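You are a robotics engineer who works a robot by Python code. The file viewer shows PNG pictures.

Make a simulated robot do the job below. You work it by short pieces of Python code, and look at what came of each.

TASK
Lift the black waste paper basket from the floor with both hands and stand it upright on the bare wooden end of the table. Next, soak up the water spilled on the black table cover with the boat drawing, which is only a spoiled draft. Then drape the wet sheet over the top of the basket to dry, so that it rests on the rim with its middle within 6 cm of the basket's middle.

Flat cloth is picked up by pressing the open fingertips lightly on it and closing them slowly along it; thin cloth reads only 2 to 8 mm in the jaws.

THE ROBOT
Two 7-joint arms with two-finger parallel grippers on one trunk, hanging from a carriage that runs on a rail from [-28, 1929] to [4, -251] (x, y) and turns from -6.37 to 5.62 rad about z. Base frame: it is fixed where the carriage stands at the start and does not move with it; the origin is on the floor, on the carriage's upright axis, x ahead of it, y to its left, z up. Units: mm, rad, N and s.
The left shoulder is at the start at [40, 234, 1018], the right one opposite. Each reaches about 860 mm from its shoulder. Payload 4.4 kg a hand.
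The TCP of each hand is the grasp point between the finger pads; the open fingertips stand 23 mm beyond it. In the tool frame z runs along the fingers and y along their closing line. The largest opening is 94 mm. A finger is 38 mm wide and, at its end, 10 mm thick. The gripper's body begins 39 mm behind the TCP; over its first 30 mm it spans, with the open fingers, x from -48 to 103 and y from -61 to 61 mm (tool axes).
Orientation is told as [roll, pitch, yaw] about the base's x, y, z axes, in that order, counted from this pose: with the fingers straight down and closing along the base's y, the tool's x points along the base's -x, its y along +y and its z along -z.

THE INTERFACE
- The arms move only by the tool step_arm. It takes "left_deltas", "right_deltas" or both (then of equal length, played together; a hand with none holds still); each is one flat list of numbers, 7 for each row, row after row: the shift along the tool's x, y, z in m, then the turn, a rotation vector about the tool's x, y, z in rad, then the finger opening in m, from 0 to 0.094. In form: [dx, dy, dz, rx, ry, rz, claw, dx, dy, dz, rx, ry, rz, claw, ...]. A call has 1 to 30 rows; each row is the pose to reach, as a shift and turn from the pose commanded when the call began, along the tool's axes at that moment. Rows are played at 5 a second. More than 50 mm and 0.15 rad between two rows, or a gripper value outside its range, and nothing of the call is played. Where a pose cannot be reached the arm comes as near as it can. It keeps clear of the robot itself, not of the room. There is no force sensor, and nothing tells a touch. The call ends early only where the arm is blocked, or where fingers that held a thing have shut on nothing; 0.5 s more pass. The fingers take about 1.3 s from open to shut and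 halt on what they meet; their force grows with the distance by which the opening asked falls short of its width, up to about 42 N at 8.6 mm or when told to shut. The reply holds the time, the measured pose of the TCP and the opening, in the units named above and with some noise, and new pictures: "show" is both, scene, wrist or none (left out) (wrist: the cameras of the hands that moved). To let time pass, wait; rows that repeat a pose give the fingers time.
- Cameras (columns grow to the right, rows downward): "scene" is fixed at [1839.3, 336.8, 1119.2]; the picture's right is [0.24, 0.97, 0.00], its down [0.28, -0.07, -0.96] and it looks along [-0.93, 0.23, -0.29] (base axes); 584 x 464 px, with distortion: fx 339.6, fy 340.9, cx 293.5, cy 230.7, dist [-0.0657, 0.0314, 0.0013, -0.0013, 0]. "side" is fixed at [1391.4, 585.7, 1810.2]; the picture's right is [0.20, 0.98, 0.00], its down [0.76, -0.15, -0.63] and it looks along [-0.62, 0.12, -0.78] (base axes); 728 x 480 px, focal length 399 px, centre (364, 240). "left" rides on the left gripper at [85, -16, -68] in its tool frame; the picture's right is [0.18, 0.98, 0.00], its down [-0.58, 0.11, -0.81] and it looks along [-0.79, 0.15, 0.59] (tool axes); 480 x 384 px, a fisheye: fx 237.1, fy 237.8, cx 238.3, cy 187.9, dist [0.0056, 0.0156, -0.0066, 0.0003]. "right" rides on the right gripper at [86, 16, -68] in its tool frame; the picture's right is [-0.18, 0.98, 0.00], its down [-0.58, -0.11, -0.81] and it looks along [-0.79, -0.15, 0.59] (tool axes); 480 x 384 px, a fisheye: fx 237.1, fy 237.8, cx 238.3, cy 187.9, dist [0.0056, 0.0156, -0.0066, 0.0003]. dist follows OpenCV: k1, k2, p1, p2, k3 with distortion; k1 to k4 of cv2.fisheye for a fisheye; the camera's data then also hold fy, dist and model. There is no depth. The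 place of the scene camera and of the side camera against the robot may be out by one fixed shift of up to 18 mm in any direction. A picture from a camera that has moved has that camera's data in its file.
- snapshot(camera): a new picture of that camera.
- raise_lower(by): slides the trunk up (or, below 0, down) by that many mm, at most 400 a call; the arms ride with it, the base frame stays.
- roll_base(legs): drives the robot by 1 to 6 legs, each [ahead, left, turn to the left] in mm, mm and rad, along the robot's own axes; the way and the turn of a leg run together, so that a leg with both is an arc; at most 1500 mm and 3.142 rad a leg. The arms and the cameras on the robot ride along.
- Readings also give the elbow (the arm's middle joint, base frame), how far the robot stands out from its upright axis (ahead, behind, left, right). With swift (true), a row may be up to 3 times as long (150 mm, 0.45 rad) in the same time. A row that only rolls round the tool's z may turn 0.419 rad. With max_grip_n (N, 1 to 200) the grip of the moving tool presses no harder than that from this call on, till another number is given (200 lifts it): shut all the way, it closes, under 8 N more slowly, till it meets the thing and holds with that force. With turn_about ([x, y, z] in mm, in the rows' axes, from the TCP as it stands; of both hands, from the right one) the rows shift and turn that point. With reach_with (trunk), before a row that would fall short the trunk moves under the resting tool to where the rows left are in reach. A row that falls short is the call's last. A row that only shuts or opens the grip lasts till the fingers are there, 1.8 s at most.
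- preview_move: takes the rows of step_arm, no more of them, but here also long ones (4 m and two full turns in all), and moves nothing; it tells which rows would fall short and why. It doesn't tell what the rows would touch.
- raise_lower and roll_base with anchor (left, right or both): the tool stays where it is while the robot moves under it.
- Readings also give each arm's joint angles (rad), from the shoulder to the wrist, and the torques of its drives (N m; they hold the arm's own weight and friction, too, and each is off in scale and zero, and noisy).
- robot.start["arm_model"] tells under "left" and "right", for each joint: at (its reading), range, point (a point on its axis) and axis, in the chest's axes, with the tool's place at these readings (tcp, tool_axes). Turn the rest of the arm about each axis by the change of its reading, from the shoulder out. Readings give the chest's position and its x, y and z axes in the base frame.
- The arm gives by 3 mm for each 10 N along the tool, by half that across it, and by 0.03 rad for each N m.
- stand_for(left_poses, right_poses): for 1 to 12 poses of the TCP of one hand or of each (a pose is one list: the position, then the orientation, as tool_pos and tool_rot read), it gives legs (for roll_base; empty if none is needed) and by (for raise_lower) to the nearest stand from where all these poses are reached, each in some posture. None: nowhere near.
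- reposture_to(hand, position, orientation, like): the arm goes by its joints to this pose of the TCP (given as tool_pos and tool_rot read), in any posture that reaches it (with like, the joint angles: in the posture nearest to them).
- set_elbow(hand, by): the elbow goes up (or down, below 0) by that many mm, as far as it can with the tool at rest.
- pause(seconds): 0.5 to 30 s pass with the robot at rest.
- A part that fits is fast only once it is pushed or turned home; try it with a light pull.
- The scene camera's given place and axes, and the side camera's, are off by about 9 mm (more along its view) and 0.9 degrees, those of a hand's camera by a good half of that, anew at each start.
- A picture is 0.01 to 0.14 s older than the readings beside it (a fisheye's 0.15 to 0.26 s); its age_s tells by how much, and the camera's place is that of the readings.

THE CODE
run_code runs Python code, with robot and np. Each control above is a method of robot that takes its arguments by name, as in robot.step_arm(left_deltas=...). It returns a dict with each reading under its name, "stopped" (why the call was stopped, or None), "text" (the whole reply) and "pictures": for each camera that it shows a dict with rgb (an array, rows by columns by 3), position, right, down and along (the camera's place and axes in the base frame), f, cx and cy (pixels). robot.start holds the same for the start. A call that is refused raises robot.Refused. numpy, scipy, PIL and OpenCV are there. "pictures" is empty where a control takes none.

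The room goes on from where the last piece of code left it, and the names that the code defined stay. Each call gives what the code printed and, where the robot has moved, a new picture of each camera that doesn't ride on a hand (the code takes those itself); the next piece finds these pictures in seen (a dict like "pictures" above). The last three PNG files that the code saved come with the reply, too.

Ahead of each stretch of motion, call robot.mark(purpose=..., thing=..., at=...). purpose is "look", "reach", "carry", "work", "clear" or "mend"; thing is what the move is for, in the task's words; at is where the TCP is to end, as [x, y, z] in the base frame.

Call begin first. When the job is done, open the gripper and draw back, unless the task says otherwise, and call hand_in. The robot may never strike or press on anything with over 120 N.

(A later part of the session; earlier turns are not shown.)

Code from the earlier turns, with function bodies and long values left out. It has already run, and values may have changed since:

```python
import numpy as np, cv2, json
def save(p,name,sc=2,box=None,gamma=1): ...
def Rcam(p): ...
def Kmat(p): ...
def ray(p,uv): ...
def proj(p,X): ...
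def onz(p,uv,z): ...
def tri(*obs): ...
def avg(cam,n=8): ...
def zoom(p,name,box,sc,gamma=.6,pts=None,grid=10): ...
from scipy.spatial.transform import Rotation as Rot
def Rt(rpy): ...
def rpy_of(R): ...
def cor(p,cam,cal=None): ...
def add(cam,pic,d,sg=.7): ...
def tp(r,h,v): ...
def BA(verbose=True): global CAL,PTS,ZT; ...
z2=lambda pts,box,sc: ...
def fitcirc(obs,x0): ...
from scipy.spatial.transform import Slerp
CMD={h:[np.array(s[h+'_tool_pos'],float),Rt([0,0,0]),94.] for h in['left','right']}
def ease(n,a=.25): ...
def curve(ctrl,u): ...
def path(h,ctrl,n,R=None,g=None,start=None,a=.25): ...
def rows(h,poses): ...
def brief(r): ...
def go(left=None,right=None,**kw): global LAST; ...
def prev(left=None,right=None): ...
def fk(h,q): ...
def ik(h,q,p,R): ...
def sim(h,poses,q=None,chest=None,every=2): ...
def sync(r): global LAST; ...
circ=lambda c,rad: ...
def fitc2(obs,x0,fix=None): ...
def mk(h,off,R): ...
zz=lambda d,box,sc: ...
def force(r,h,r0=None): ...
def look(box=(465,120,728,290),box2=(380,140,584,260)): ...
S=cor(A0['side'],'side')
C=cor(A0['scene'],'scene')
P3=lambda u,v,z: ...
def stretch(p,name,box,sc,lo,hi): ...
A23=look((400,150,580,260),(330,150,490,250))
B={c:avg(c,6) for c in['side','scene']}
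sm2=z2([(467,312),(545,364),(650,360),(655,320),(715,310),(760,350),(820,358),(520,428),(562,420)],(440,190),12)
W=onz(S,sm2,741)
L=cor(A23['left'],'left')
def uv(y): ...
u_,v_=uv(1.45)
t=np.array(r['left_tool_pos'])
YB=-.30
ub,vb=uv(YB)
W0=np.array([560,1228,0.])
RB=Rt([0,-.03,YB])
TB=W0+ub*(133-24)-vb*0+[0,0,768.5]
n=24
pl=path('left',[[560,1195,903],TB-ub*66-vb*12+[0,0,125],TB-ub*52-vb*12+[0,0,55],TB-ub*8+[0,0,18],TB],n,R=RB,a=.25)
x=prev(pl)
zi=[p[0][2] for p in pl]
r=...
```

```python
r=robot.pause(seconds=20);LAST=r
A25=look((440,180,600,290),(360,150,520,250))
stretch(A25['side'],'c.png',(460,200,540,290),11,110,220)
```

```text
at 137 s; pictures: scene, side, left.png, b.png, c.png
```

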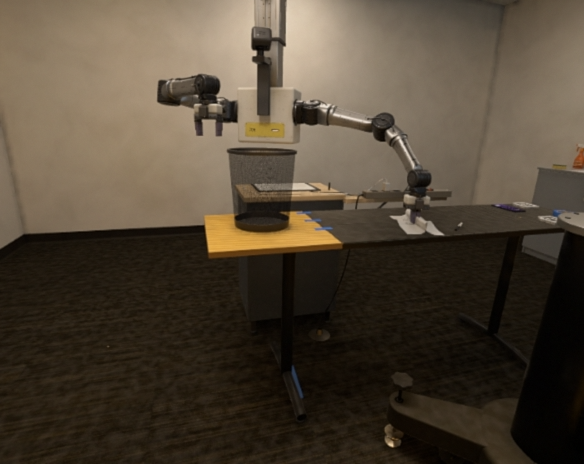

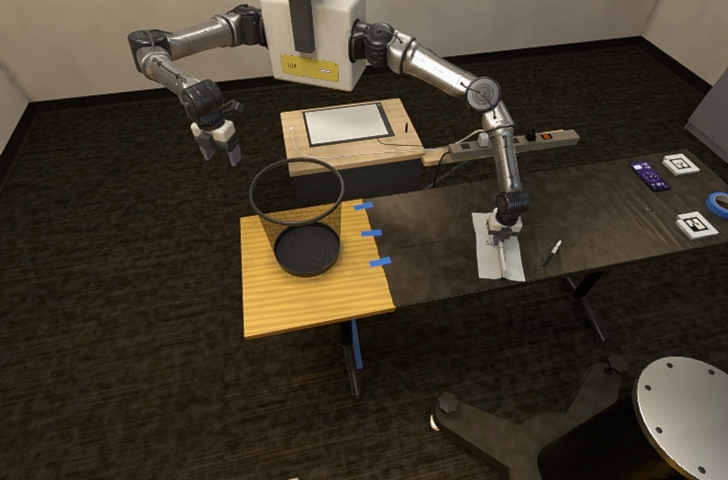

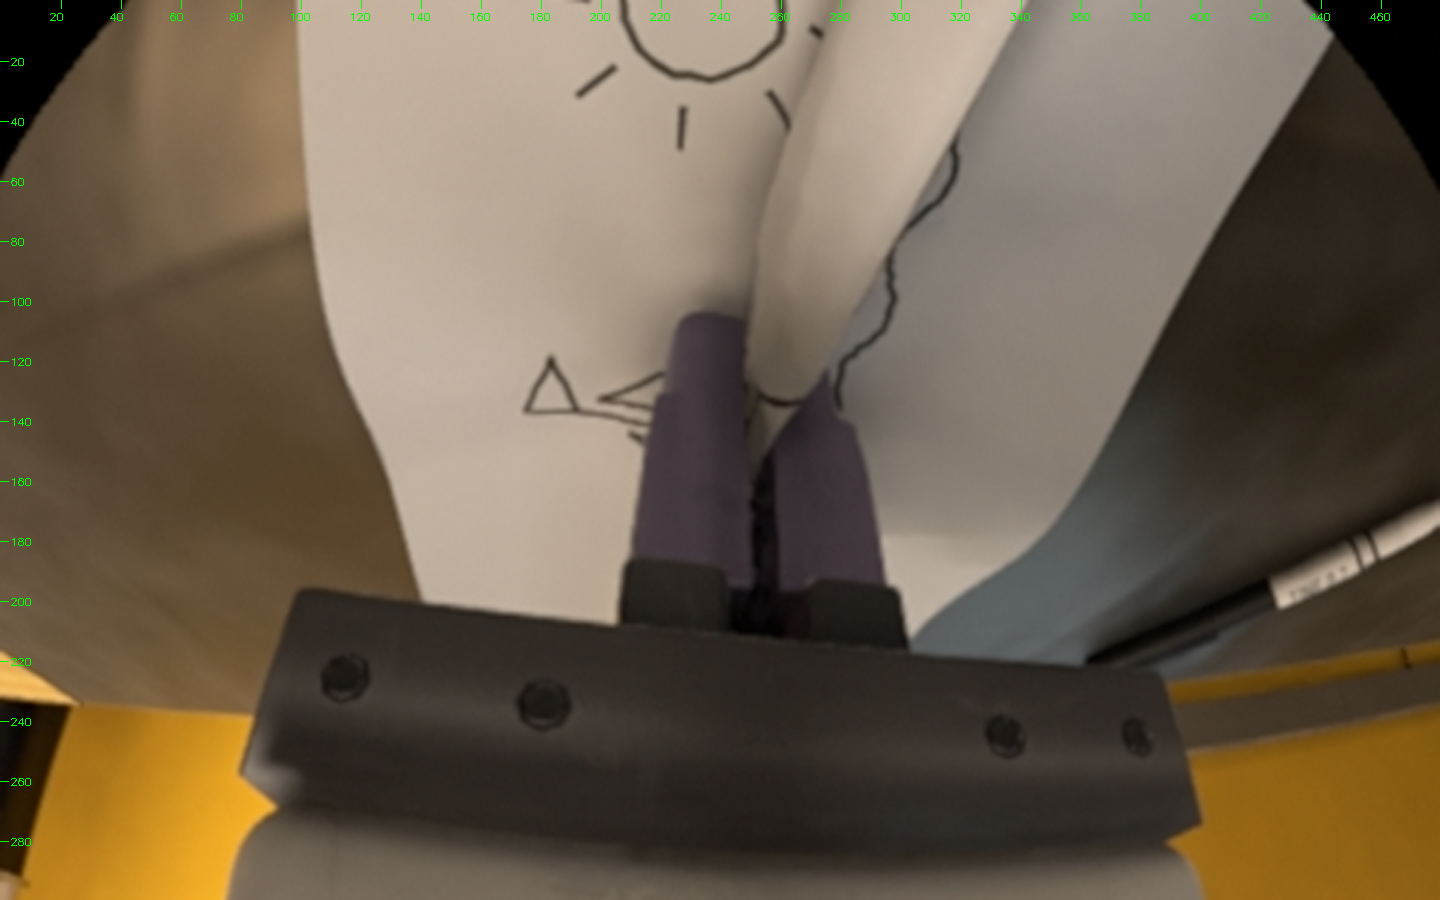

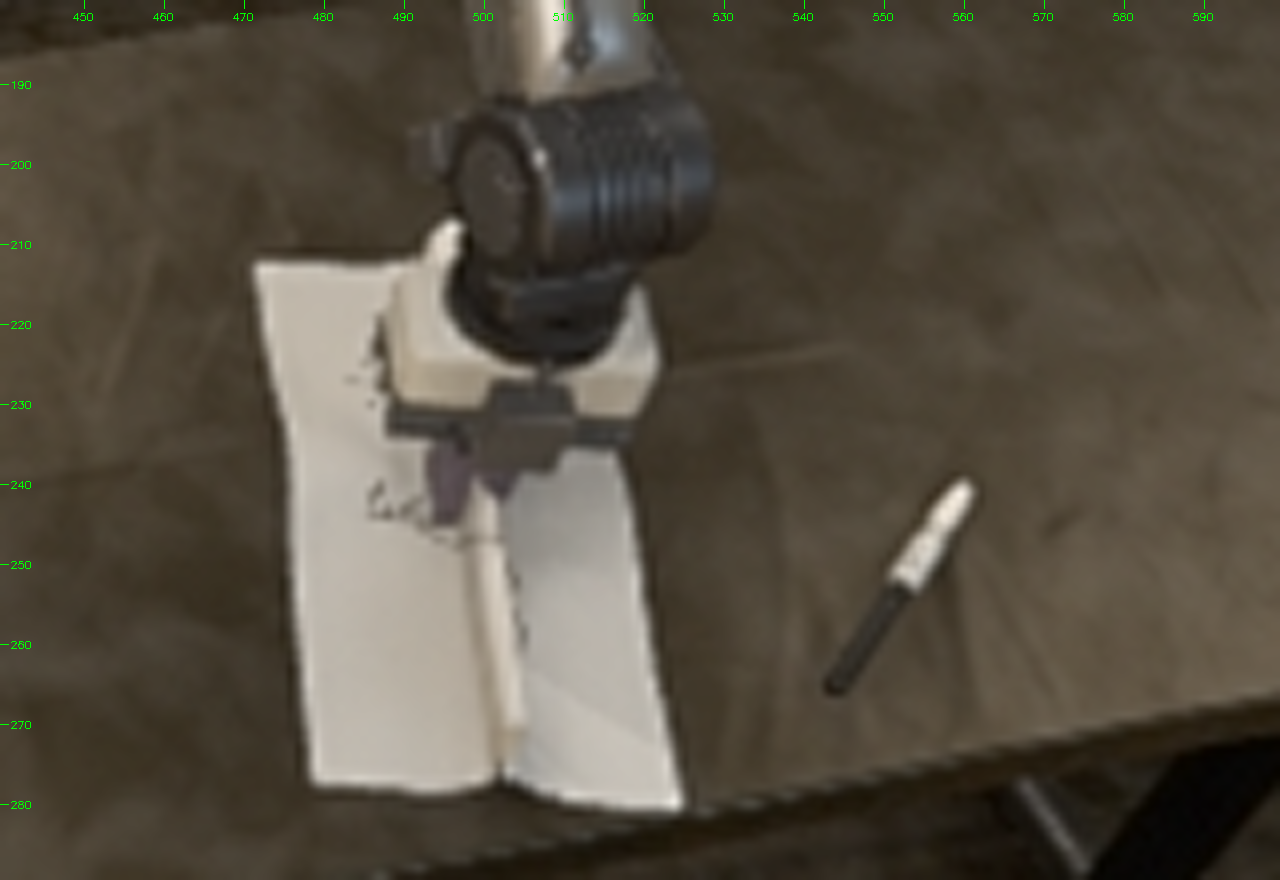

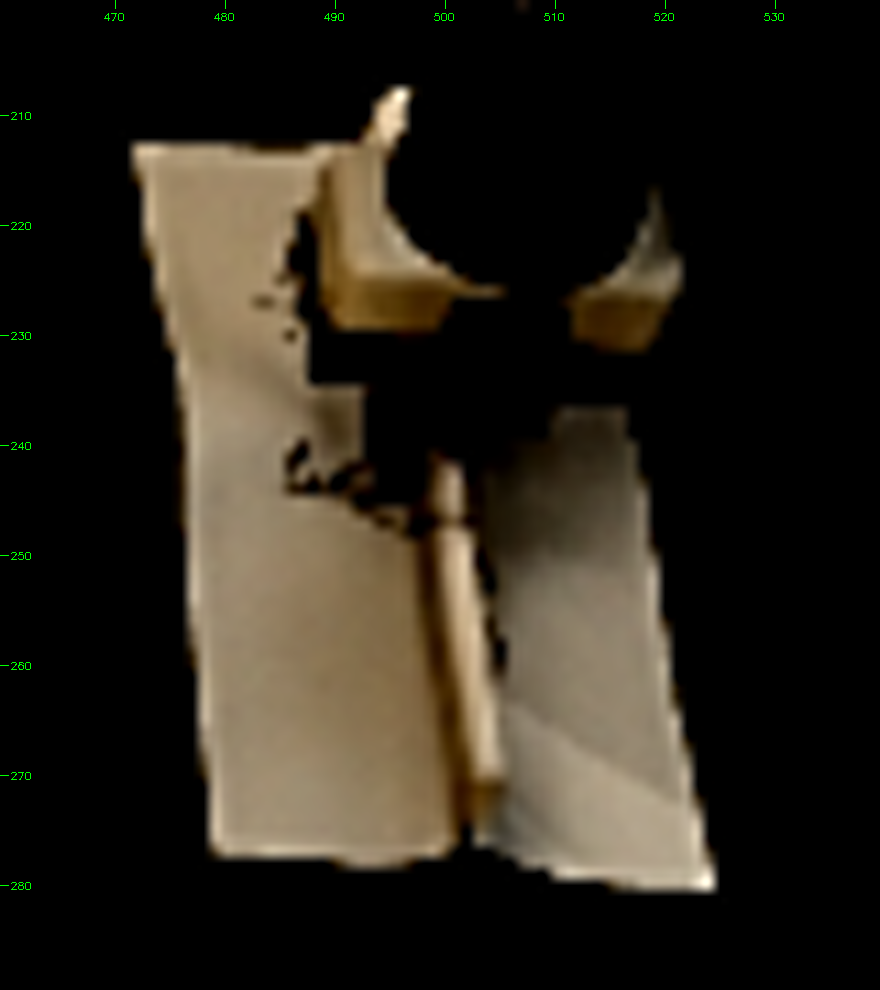

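```python
robot.mark(purpose='carry',thing='wet sheet',at=[600,1060,960])
RB0=Rt([0,0,YB])
r=go(path('left',[TB+[0,0,110],[650,1170,925],[600,1060,960]],14,R=RB0,a=.35))
A26=look((390,150,570,270),(330,150,490,250))
B={c:avg(c,6) for c in['side','scene']}
zoom(B['side'],'left.png',(440,190,550,290),10,gamma=.55)
```

```text
t 140.0 stopped None base [-8.8, 708.1, -0.499] chest [-10.4, 712.1, 1186.8]
left [599.2, 1061.7, 960.3] [0.001, -0.002, -0.296] gap 1.9 cmd [ 600. 1060.  960.] elbow [326.1, 1225.8, 1182.5] 
   q [1.491, 1.628, -1.681, 1.765, 1.538, -1.382, 0.34] tau [8.82, 1.16, 9.1, 0.5, 0.04, -0.05, 0.0]
right [463.2, 380.8, 1095.6] [0.007, -0.008, -0.504] gap 70.3 cmd [ 462.8  381.  1095.4] elbow [176.7, 223.3, 1246.4] 
   q [1.74, 0.37, -1.628, 1.468, 1.723, -1.58, 1.101] tau [27.05, 1.31, 9.31, -0.15, 0.47, 0.1, -0.08]
at 140 s; pictures: scene, side, b.png, c.png, left.png
```

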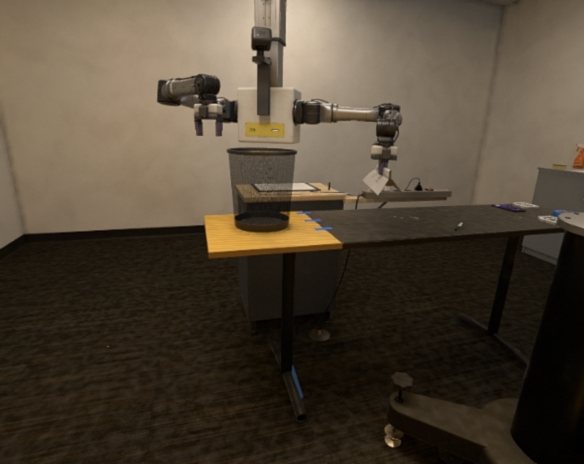

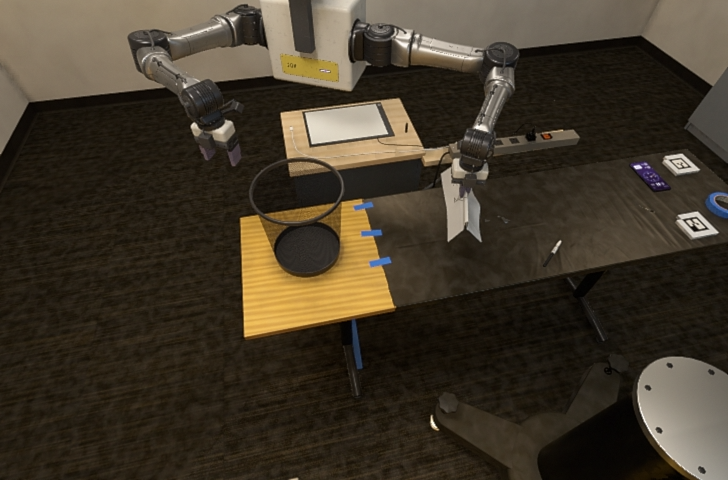

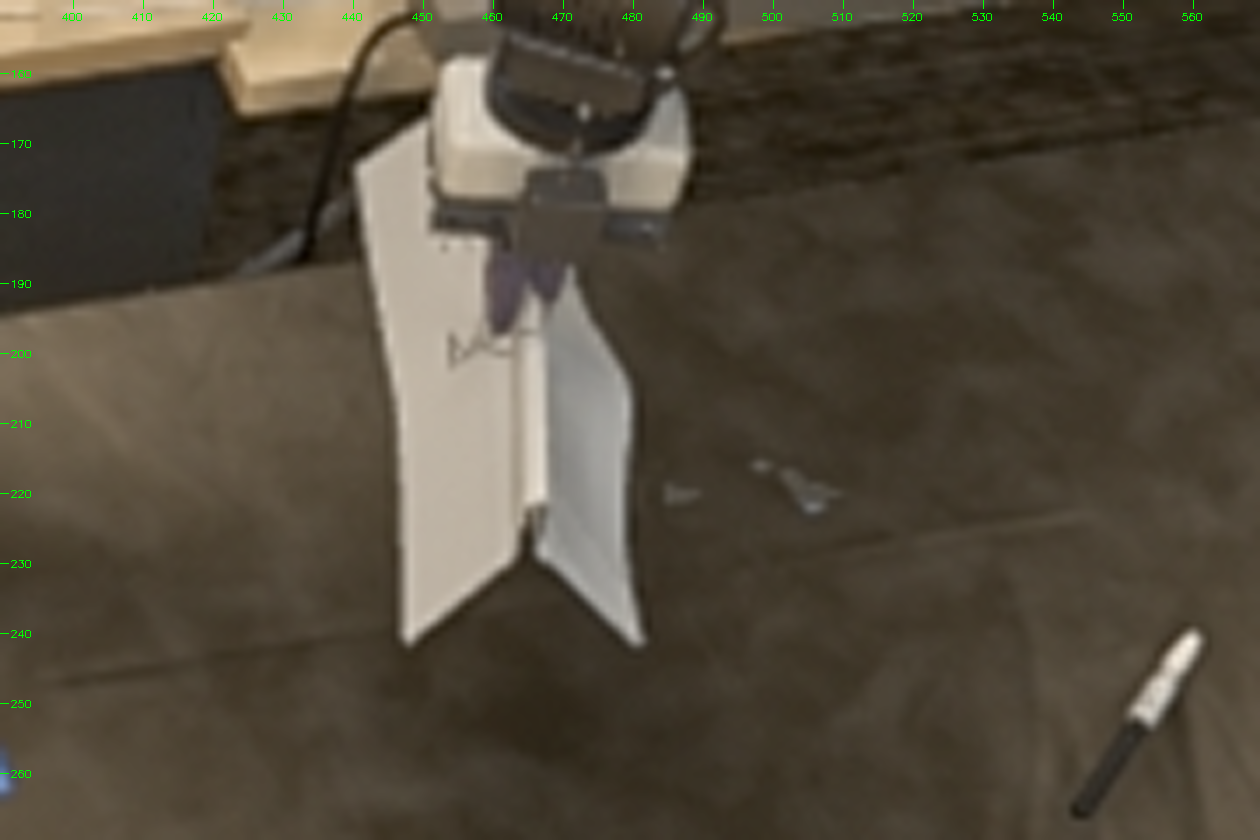

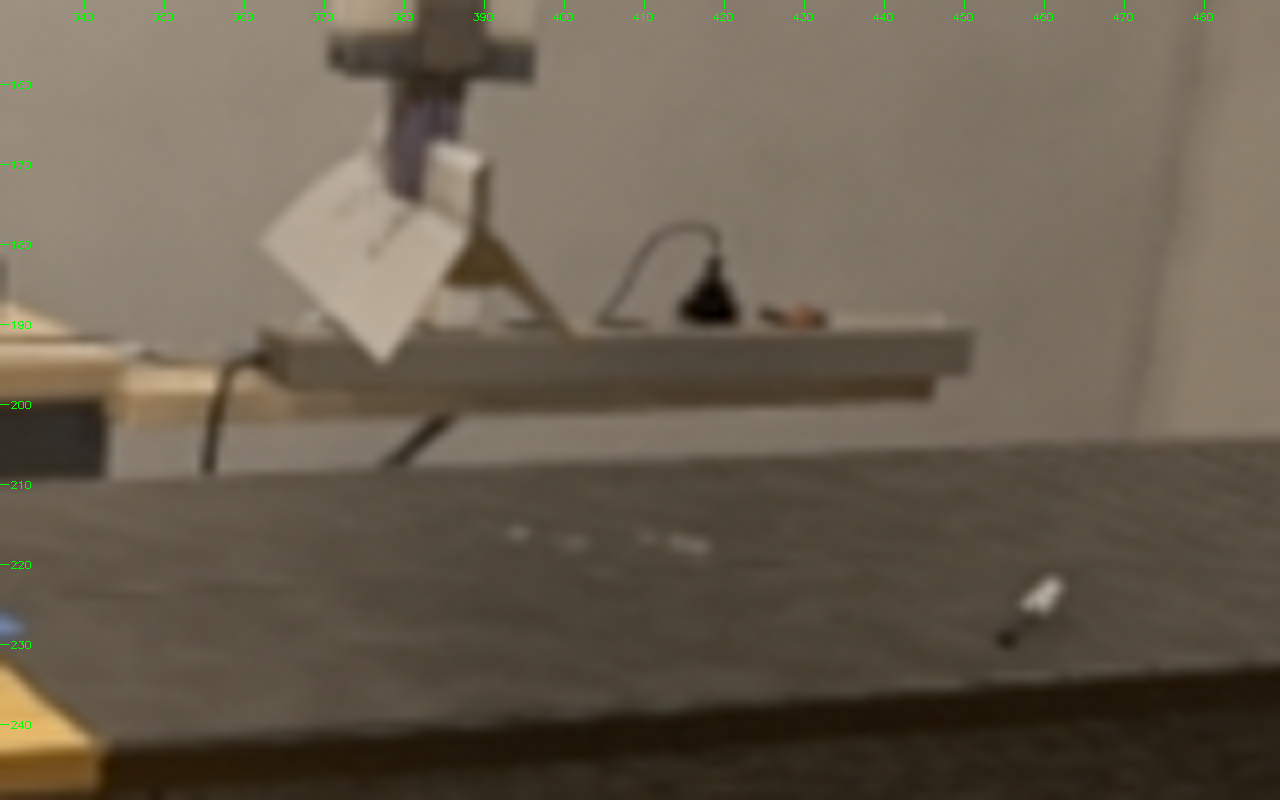

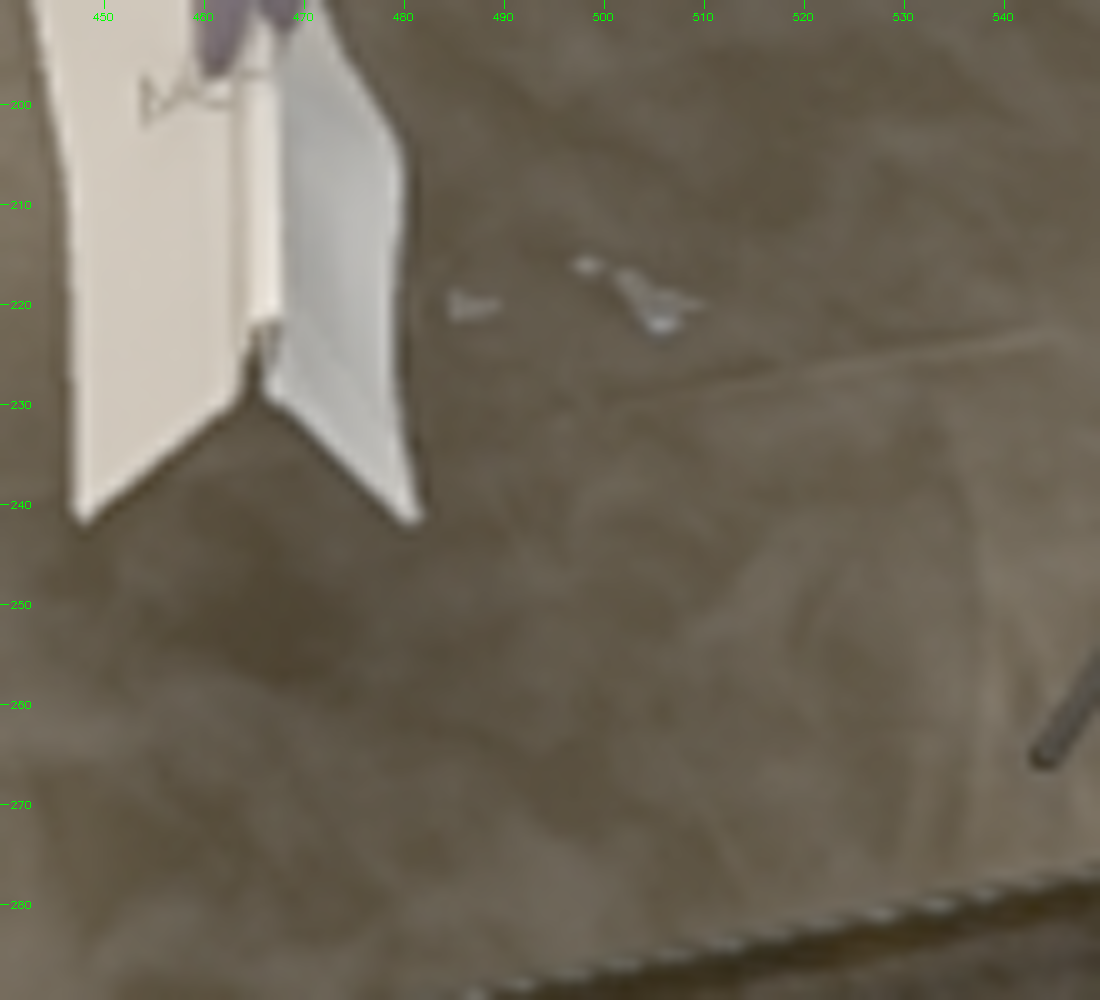

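```python
print(onz(S,z2([(452,305),(497,305),(587,265),(625,277),(662,325),(700,305)],(440,190),10),741)[:,:2].T)
YC=1.3;uc,vc=uv(YC);RC=Rt([0,.01,YC])
TC=lambda t,z,v=0:W0-(44-v)*vc+t*uc+[0,0,z]
robot.mark(purpose='work',thing='water spilled on the black table cover',at=[float(v) for v in TC(-70,766)])
n=24
pl=path('left',[[600,1170,945],TC(0,890),TC(0,822),TC(-42,780),TC(-50,766)],n,R=RC,a=.25)
for i,p in enumerate(pl):
    w=min(1,(i+1)/14);w=.6*w+.4*(w*w*(3-2*w))
    p[1]=Slerp([0,1],Rot.from_matrix([CMD['left'][1],RC]))(w).as_matrix()
pl+=[[TC(t,766),RC,0] for t in np.linspace(-53,-70,6)]
print(np.array([p[0] for p in pl])[12:20])
x=prev(pl)
if 'every row' in x['text'] and pl[13][0][2]>830:
    r=go(pl)
    A27=look((440,160,600,270),(360,150,520,250))
    r=robot.pause(seconds=15);LAST=r
    A28=look((440,160,600,270),(360,150,520,250))
    stretch(A27['side'],'b.png',(430,190,530,245),13,100,220);stretch(A28['side'],'c.png',(430,190,530,245),13,100,220)
```

```text
[[ 565.3  568.5  557.2  565.3  589.   583. ]
 [1195.6 1211.1 1249.9 1260.8 1264.2 1281.3]]
[[ 602.1 1210.   889.6]
 [ 602.3 1214.7  873.2]
 [ 602.4 1216.2  856.2]
 [ 602.  1214.9  839.2]
 [ 600.7 1210.2  822.9]
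 [ 598.4 1202.   808.1]
 [ 595.4 1191.1  795.9]
 [ 592.8 1181.7  785.1]]
every row is in reach
t 146.4 stopped None base [-8.8, 708.1, -0.499] chest [-9.6, 711.0, 1187.2]
left [584.2, 1148.7, 765.1] [-0.002, 0.008, 1.299] gap 1.9 cmd [ 583.7 1148.8  766. ] elbow [357.0, 1200.0, 1154.7] 
   q [1.271, 1.494, -2.079, 1.403, 1.723, -0.77, 1.646] tau [7.57, 5.74, 5.81, -0.99, 0.07, 0.04, 0.06]
right [463.2, 380.9, 1095.5] [0.007, -0.008, -0.504] gap 70.3 cmd [ 462.8  381.  1095.4] elbow [174.0, 223.8, 1243.3] 
   q [1.737, 0.37, -1.627, 1.468, 1.719, -1.58, 1.101] tau [27.14, 1.14, 8.9, -0.5, 0.52, 0.12, -0.13]
at 161 s; pictures: scene, side, left.png, b.png, c.png
```

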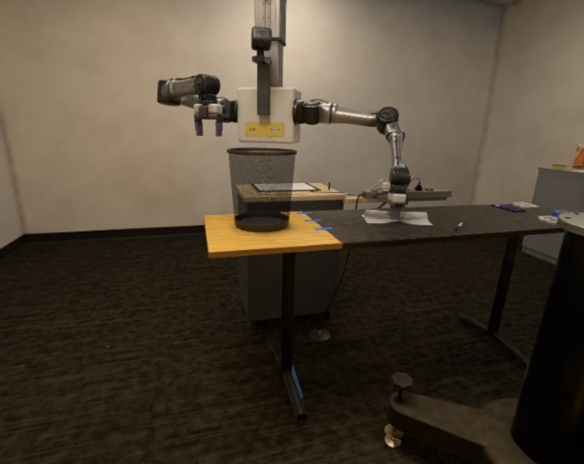

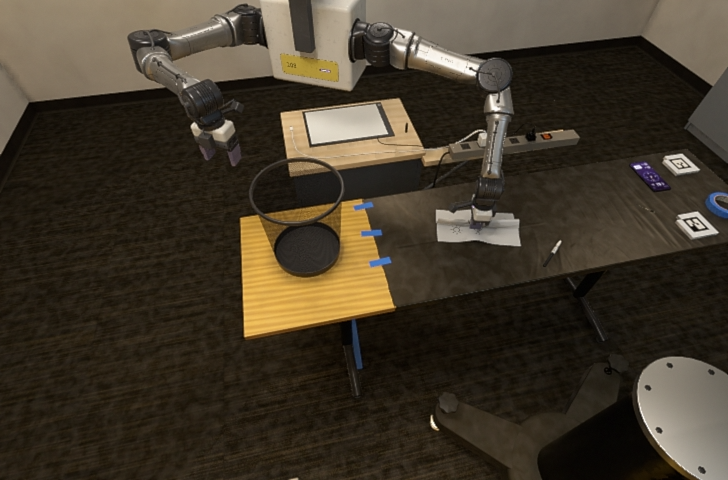

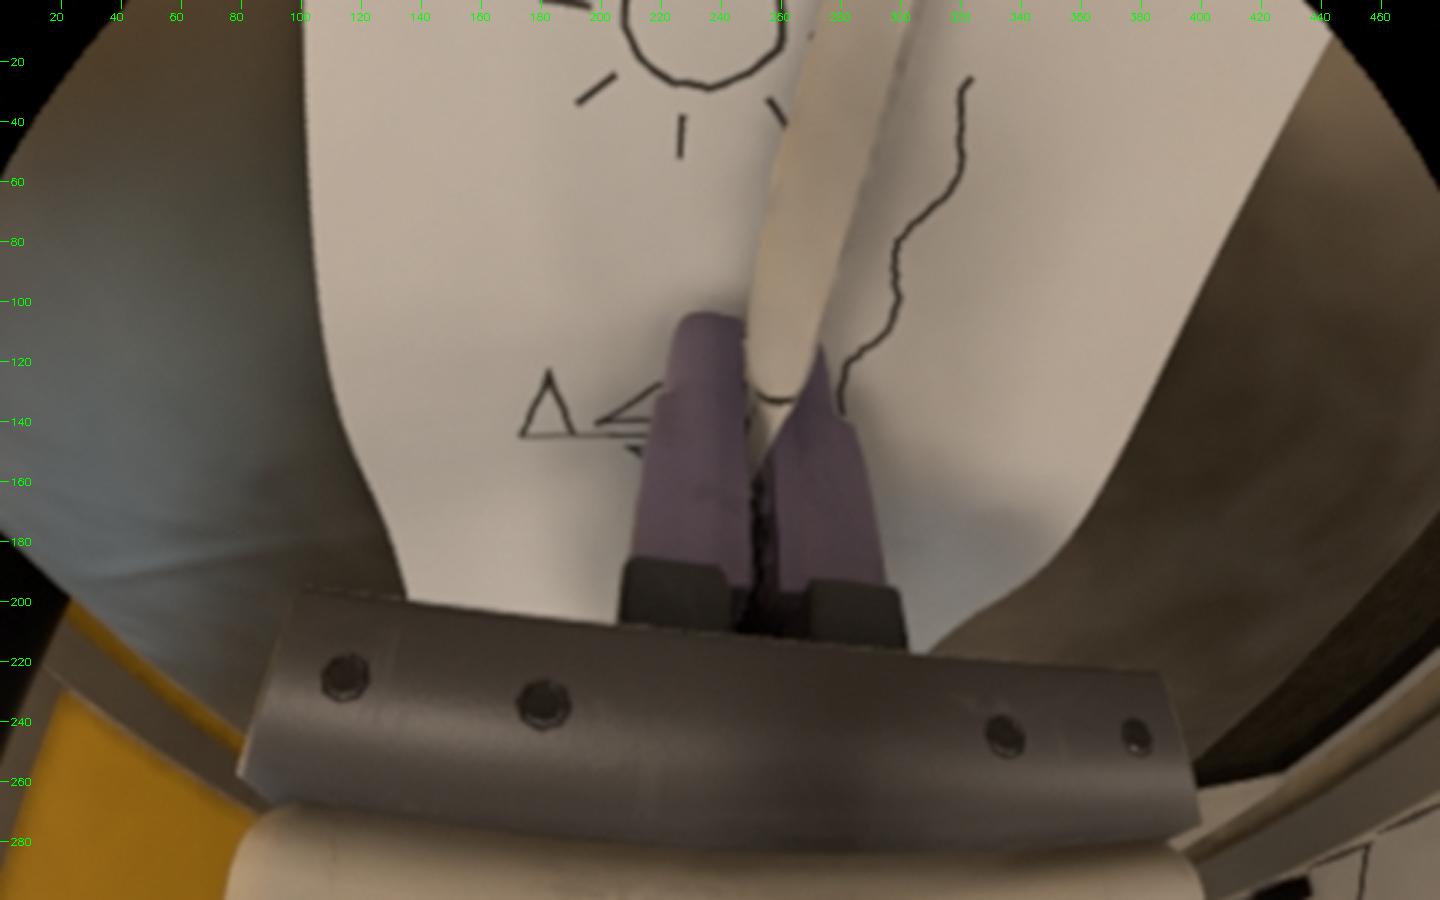

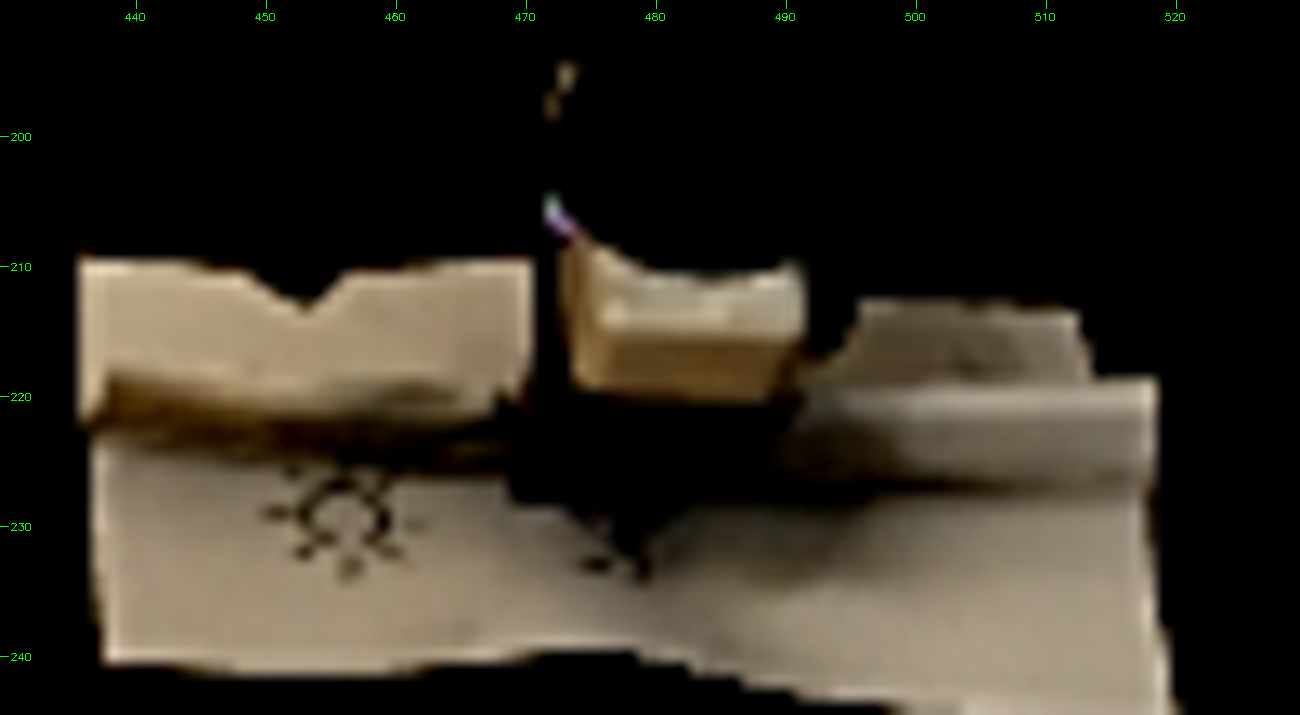

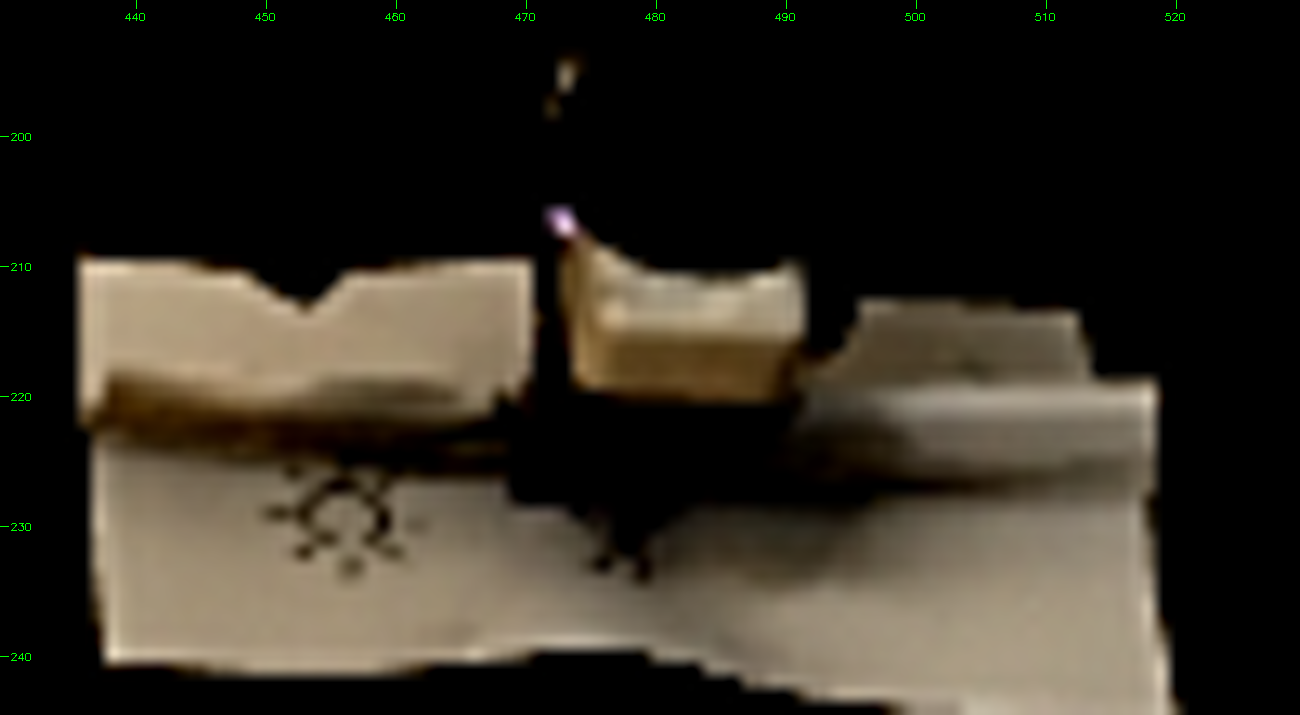

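```python
robot.mark(purpose='work',thing='water spilled on the black table cover',at=[float(v) for v in TC(-148,766)])
r=go(path('left',[TC(-148,766.5,2)],30,a=.1))
r=robot.pause(seconds=8);LAST=r
A29=look((400,160,560,270),(330,150,490,250))
B={c:avg(c,6) for c in['side','scene']}
zoom(B['side'],'left.png',(440,190,550,255),12,gamma=.55)
```

```text
t 167.6 stopped None base [-8.8, 708.1, -0.499] chest [-9.6, 711.0, 1187.2]
left [561.2, 1073.5, 766.0] [-0.002, 0.008, 1.299] gap 1.9 cmd [ 560.9 1074.2  766.5] elbow [360.6, 1196.8, 1156.0] 
   q [1.271, 1.48, -2.044, 1.623, 1.494, -0.798, 1.974] tau [8.8, 5.79, 6.86, 0.34, 0.05, 0.02, 0.06]
right [463.2, 380.9, 1095.5] [0.007, -0.008, -0.504] gap 70.3 cmd [ 462.8  381.  1095.4] elbow [174.0, 223.8, 1243.3] 
   q [1.737, 0.37, -1.627, 1.468, 1.719, -1.58, 1.101] tau [27.41, 1.33, 8.67, -0.09, 0.53, 0.12, -0.12]
at 176 s; pictures: scene, side, b.png, c.png, left.png
```

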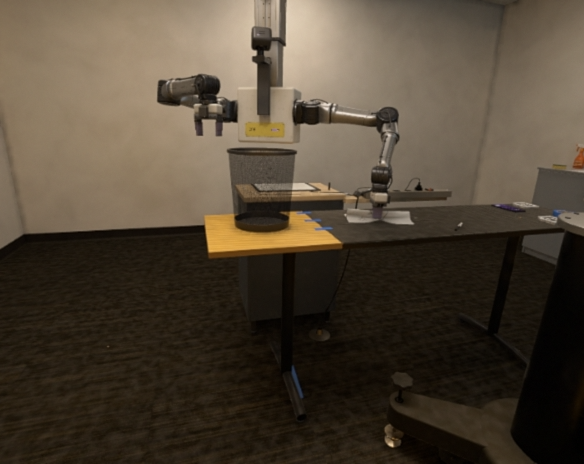

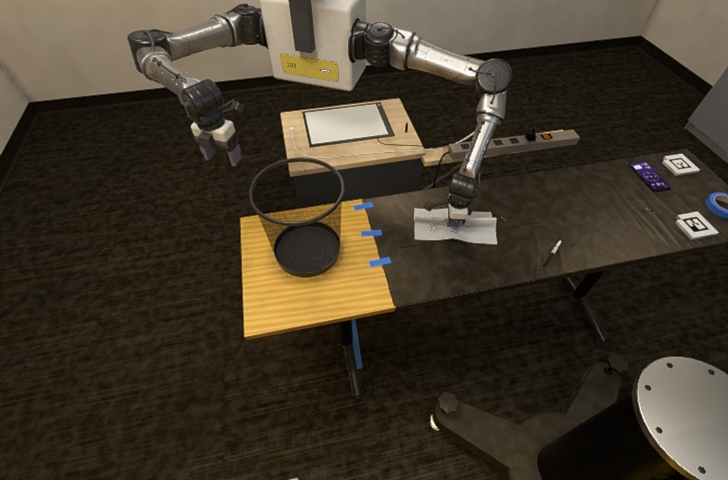

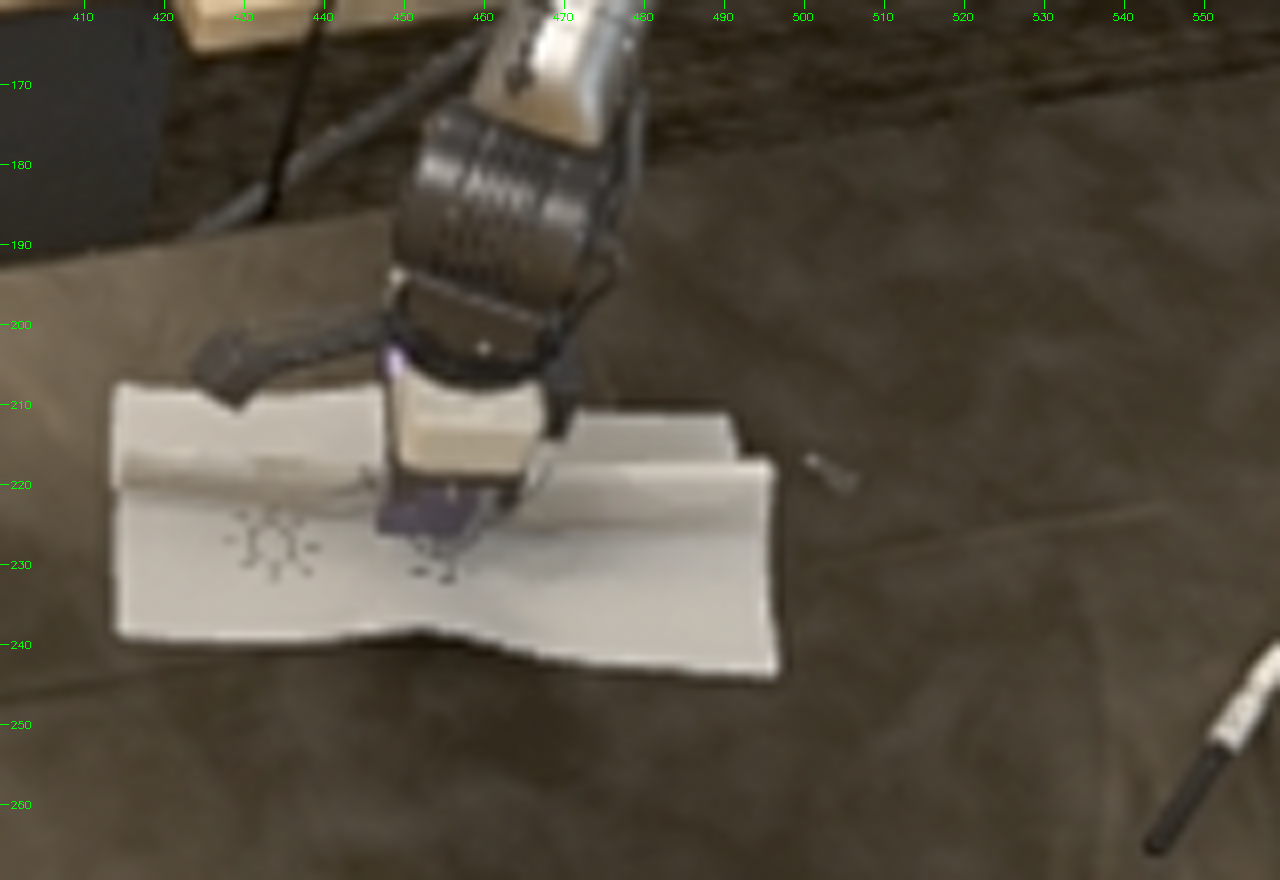

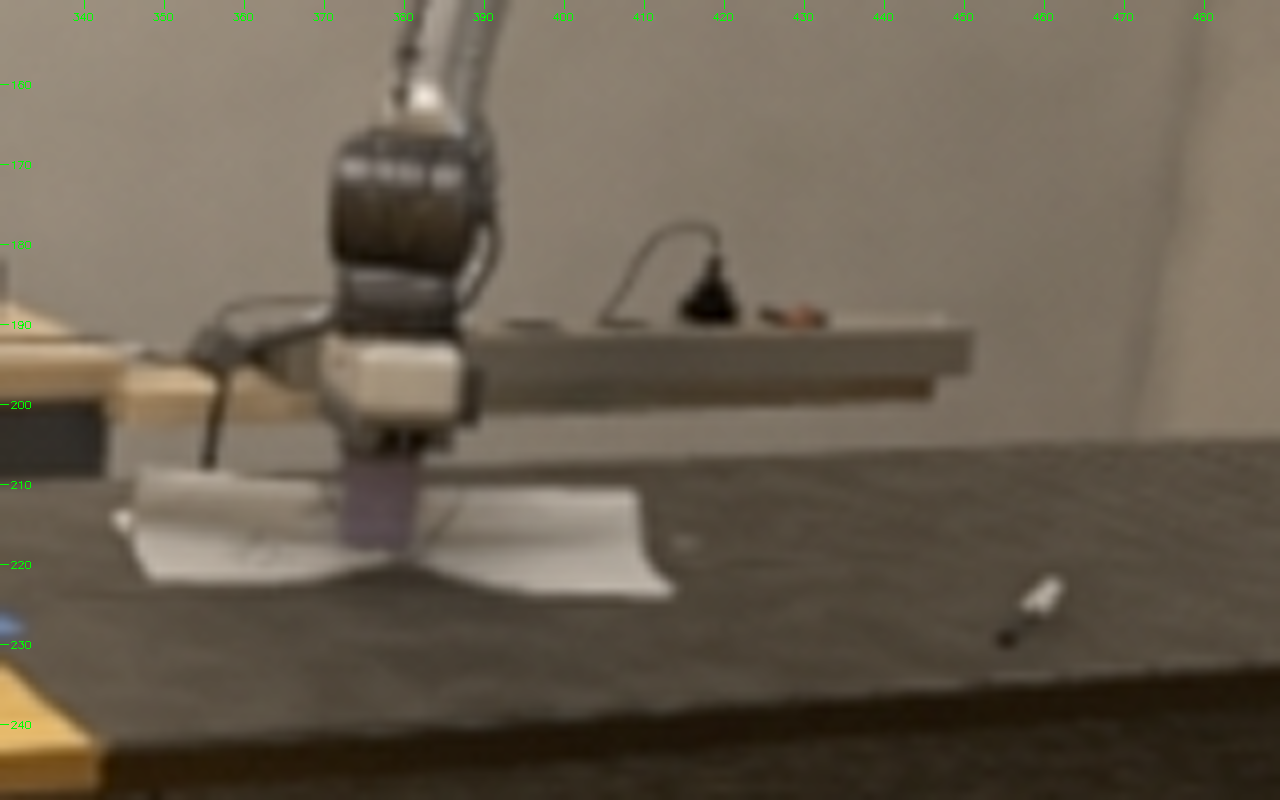

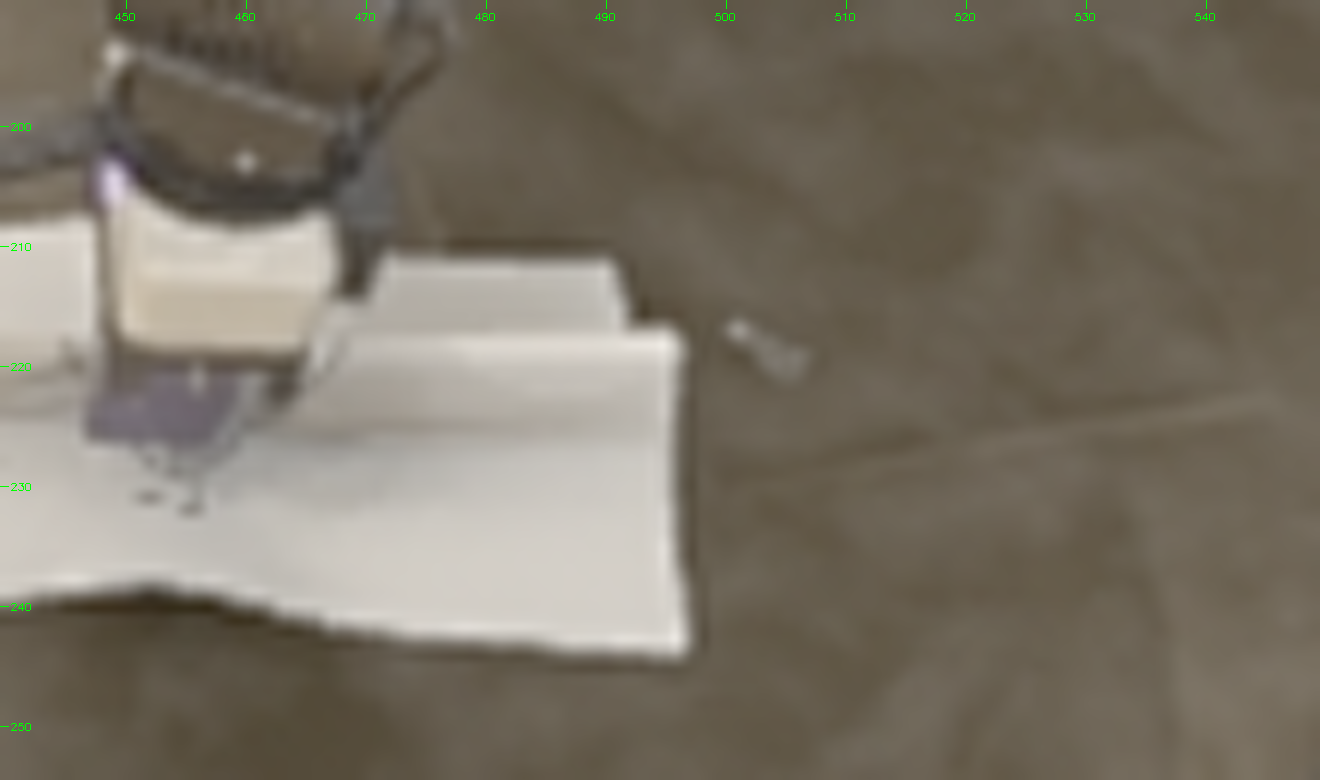

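```python
r=go(path('left',[TC(-222,766.5,0)],14,a=.15))
A30=look((380,160,540,270),(330,190,450,240))
B={c:avg(c,6) for c in['side','scene']}
zoom(B['side'],'left.png',(440,190,550,255),12,gamma=.55)
```

```text
t 178.7 stopped None base [-8.8, 708.1, -0.499] chest [-9.7, 711.0, 1187.2]
left [543.5, 1002.3, 766.8] [-0.002, 0.008, 1.299] gap 1.9 cmd [ 543.  1002.3  766.5] elbow [380.9, 1183.2, 1147.2] 
   q [1.255, 1.41, -2.011, 1.766, 1.335, -0.845, 2.251] tau [9.2, 5.02, 7.49, 1.45, 0.08, 0.03, 0.02]
right [463.2, 381.0, 1095.5] [0.007, -0.008, -0.504] gap 70.3 cmd [ 462.8  381.  1095.4] elbow [174.0, 223.8, 1243.3] 
   q [1.737, 0.37, -1.627, 1.468, 1.719, -1.58, 1.101] tau [27.57, 1.64, 9.36, -0.2, 0.56, 0.18, -0.1]
at 179 s; pictures: scene, side, b.png, c.png, left.png
```

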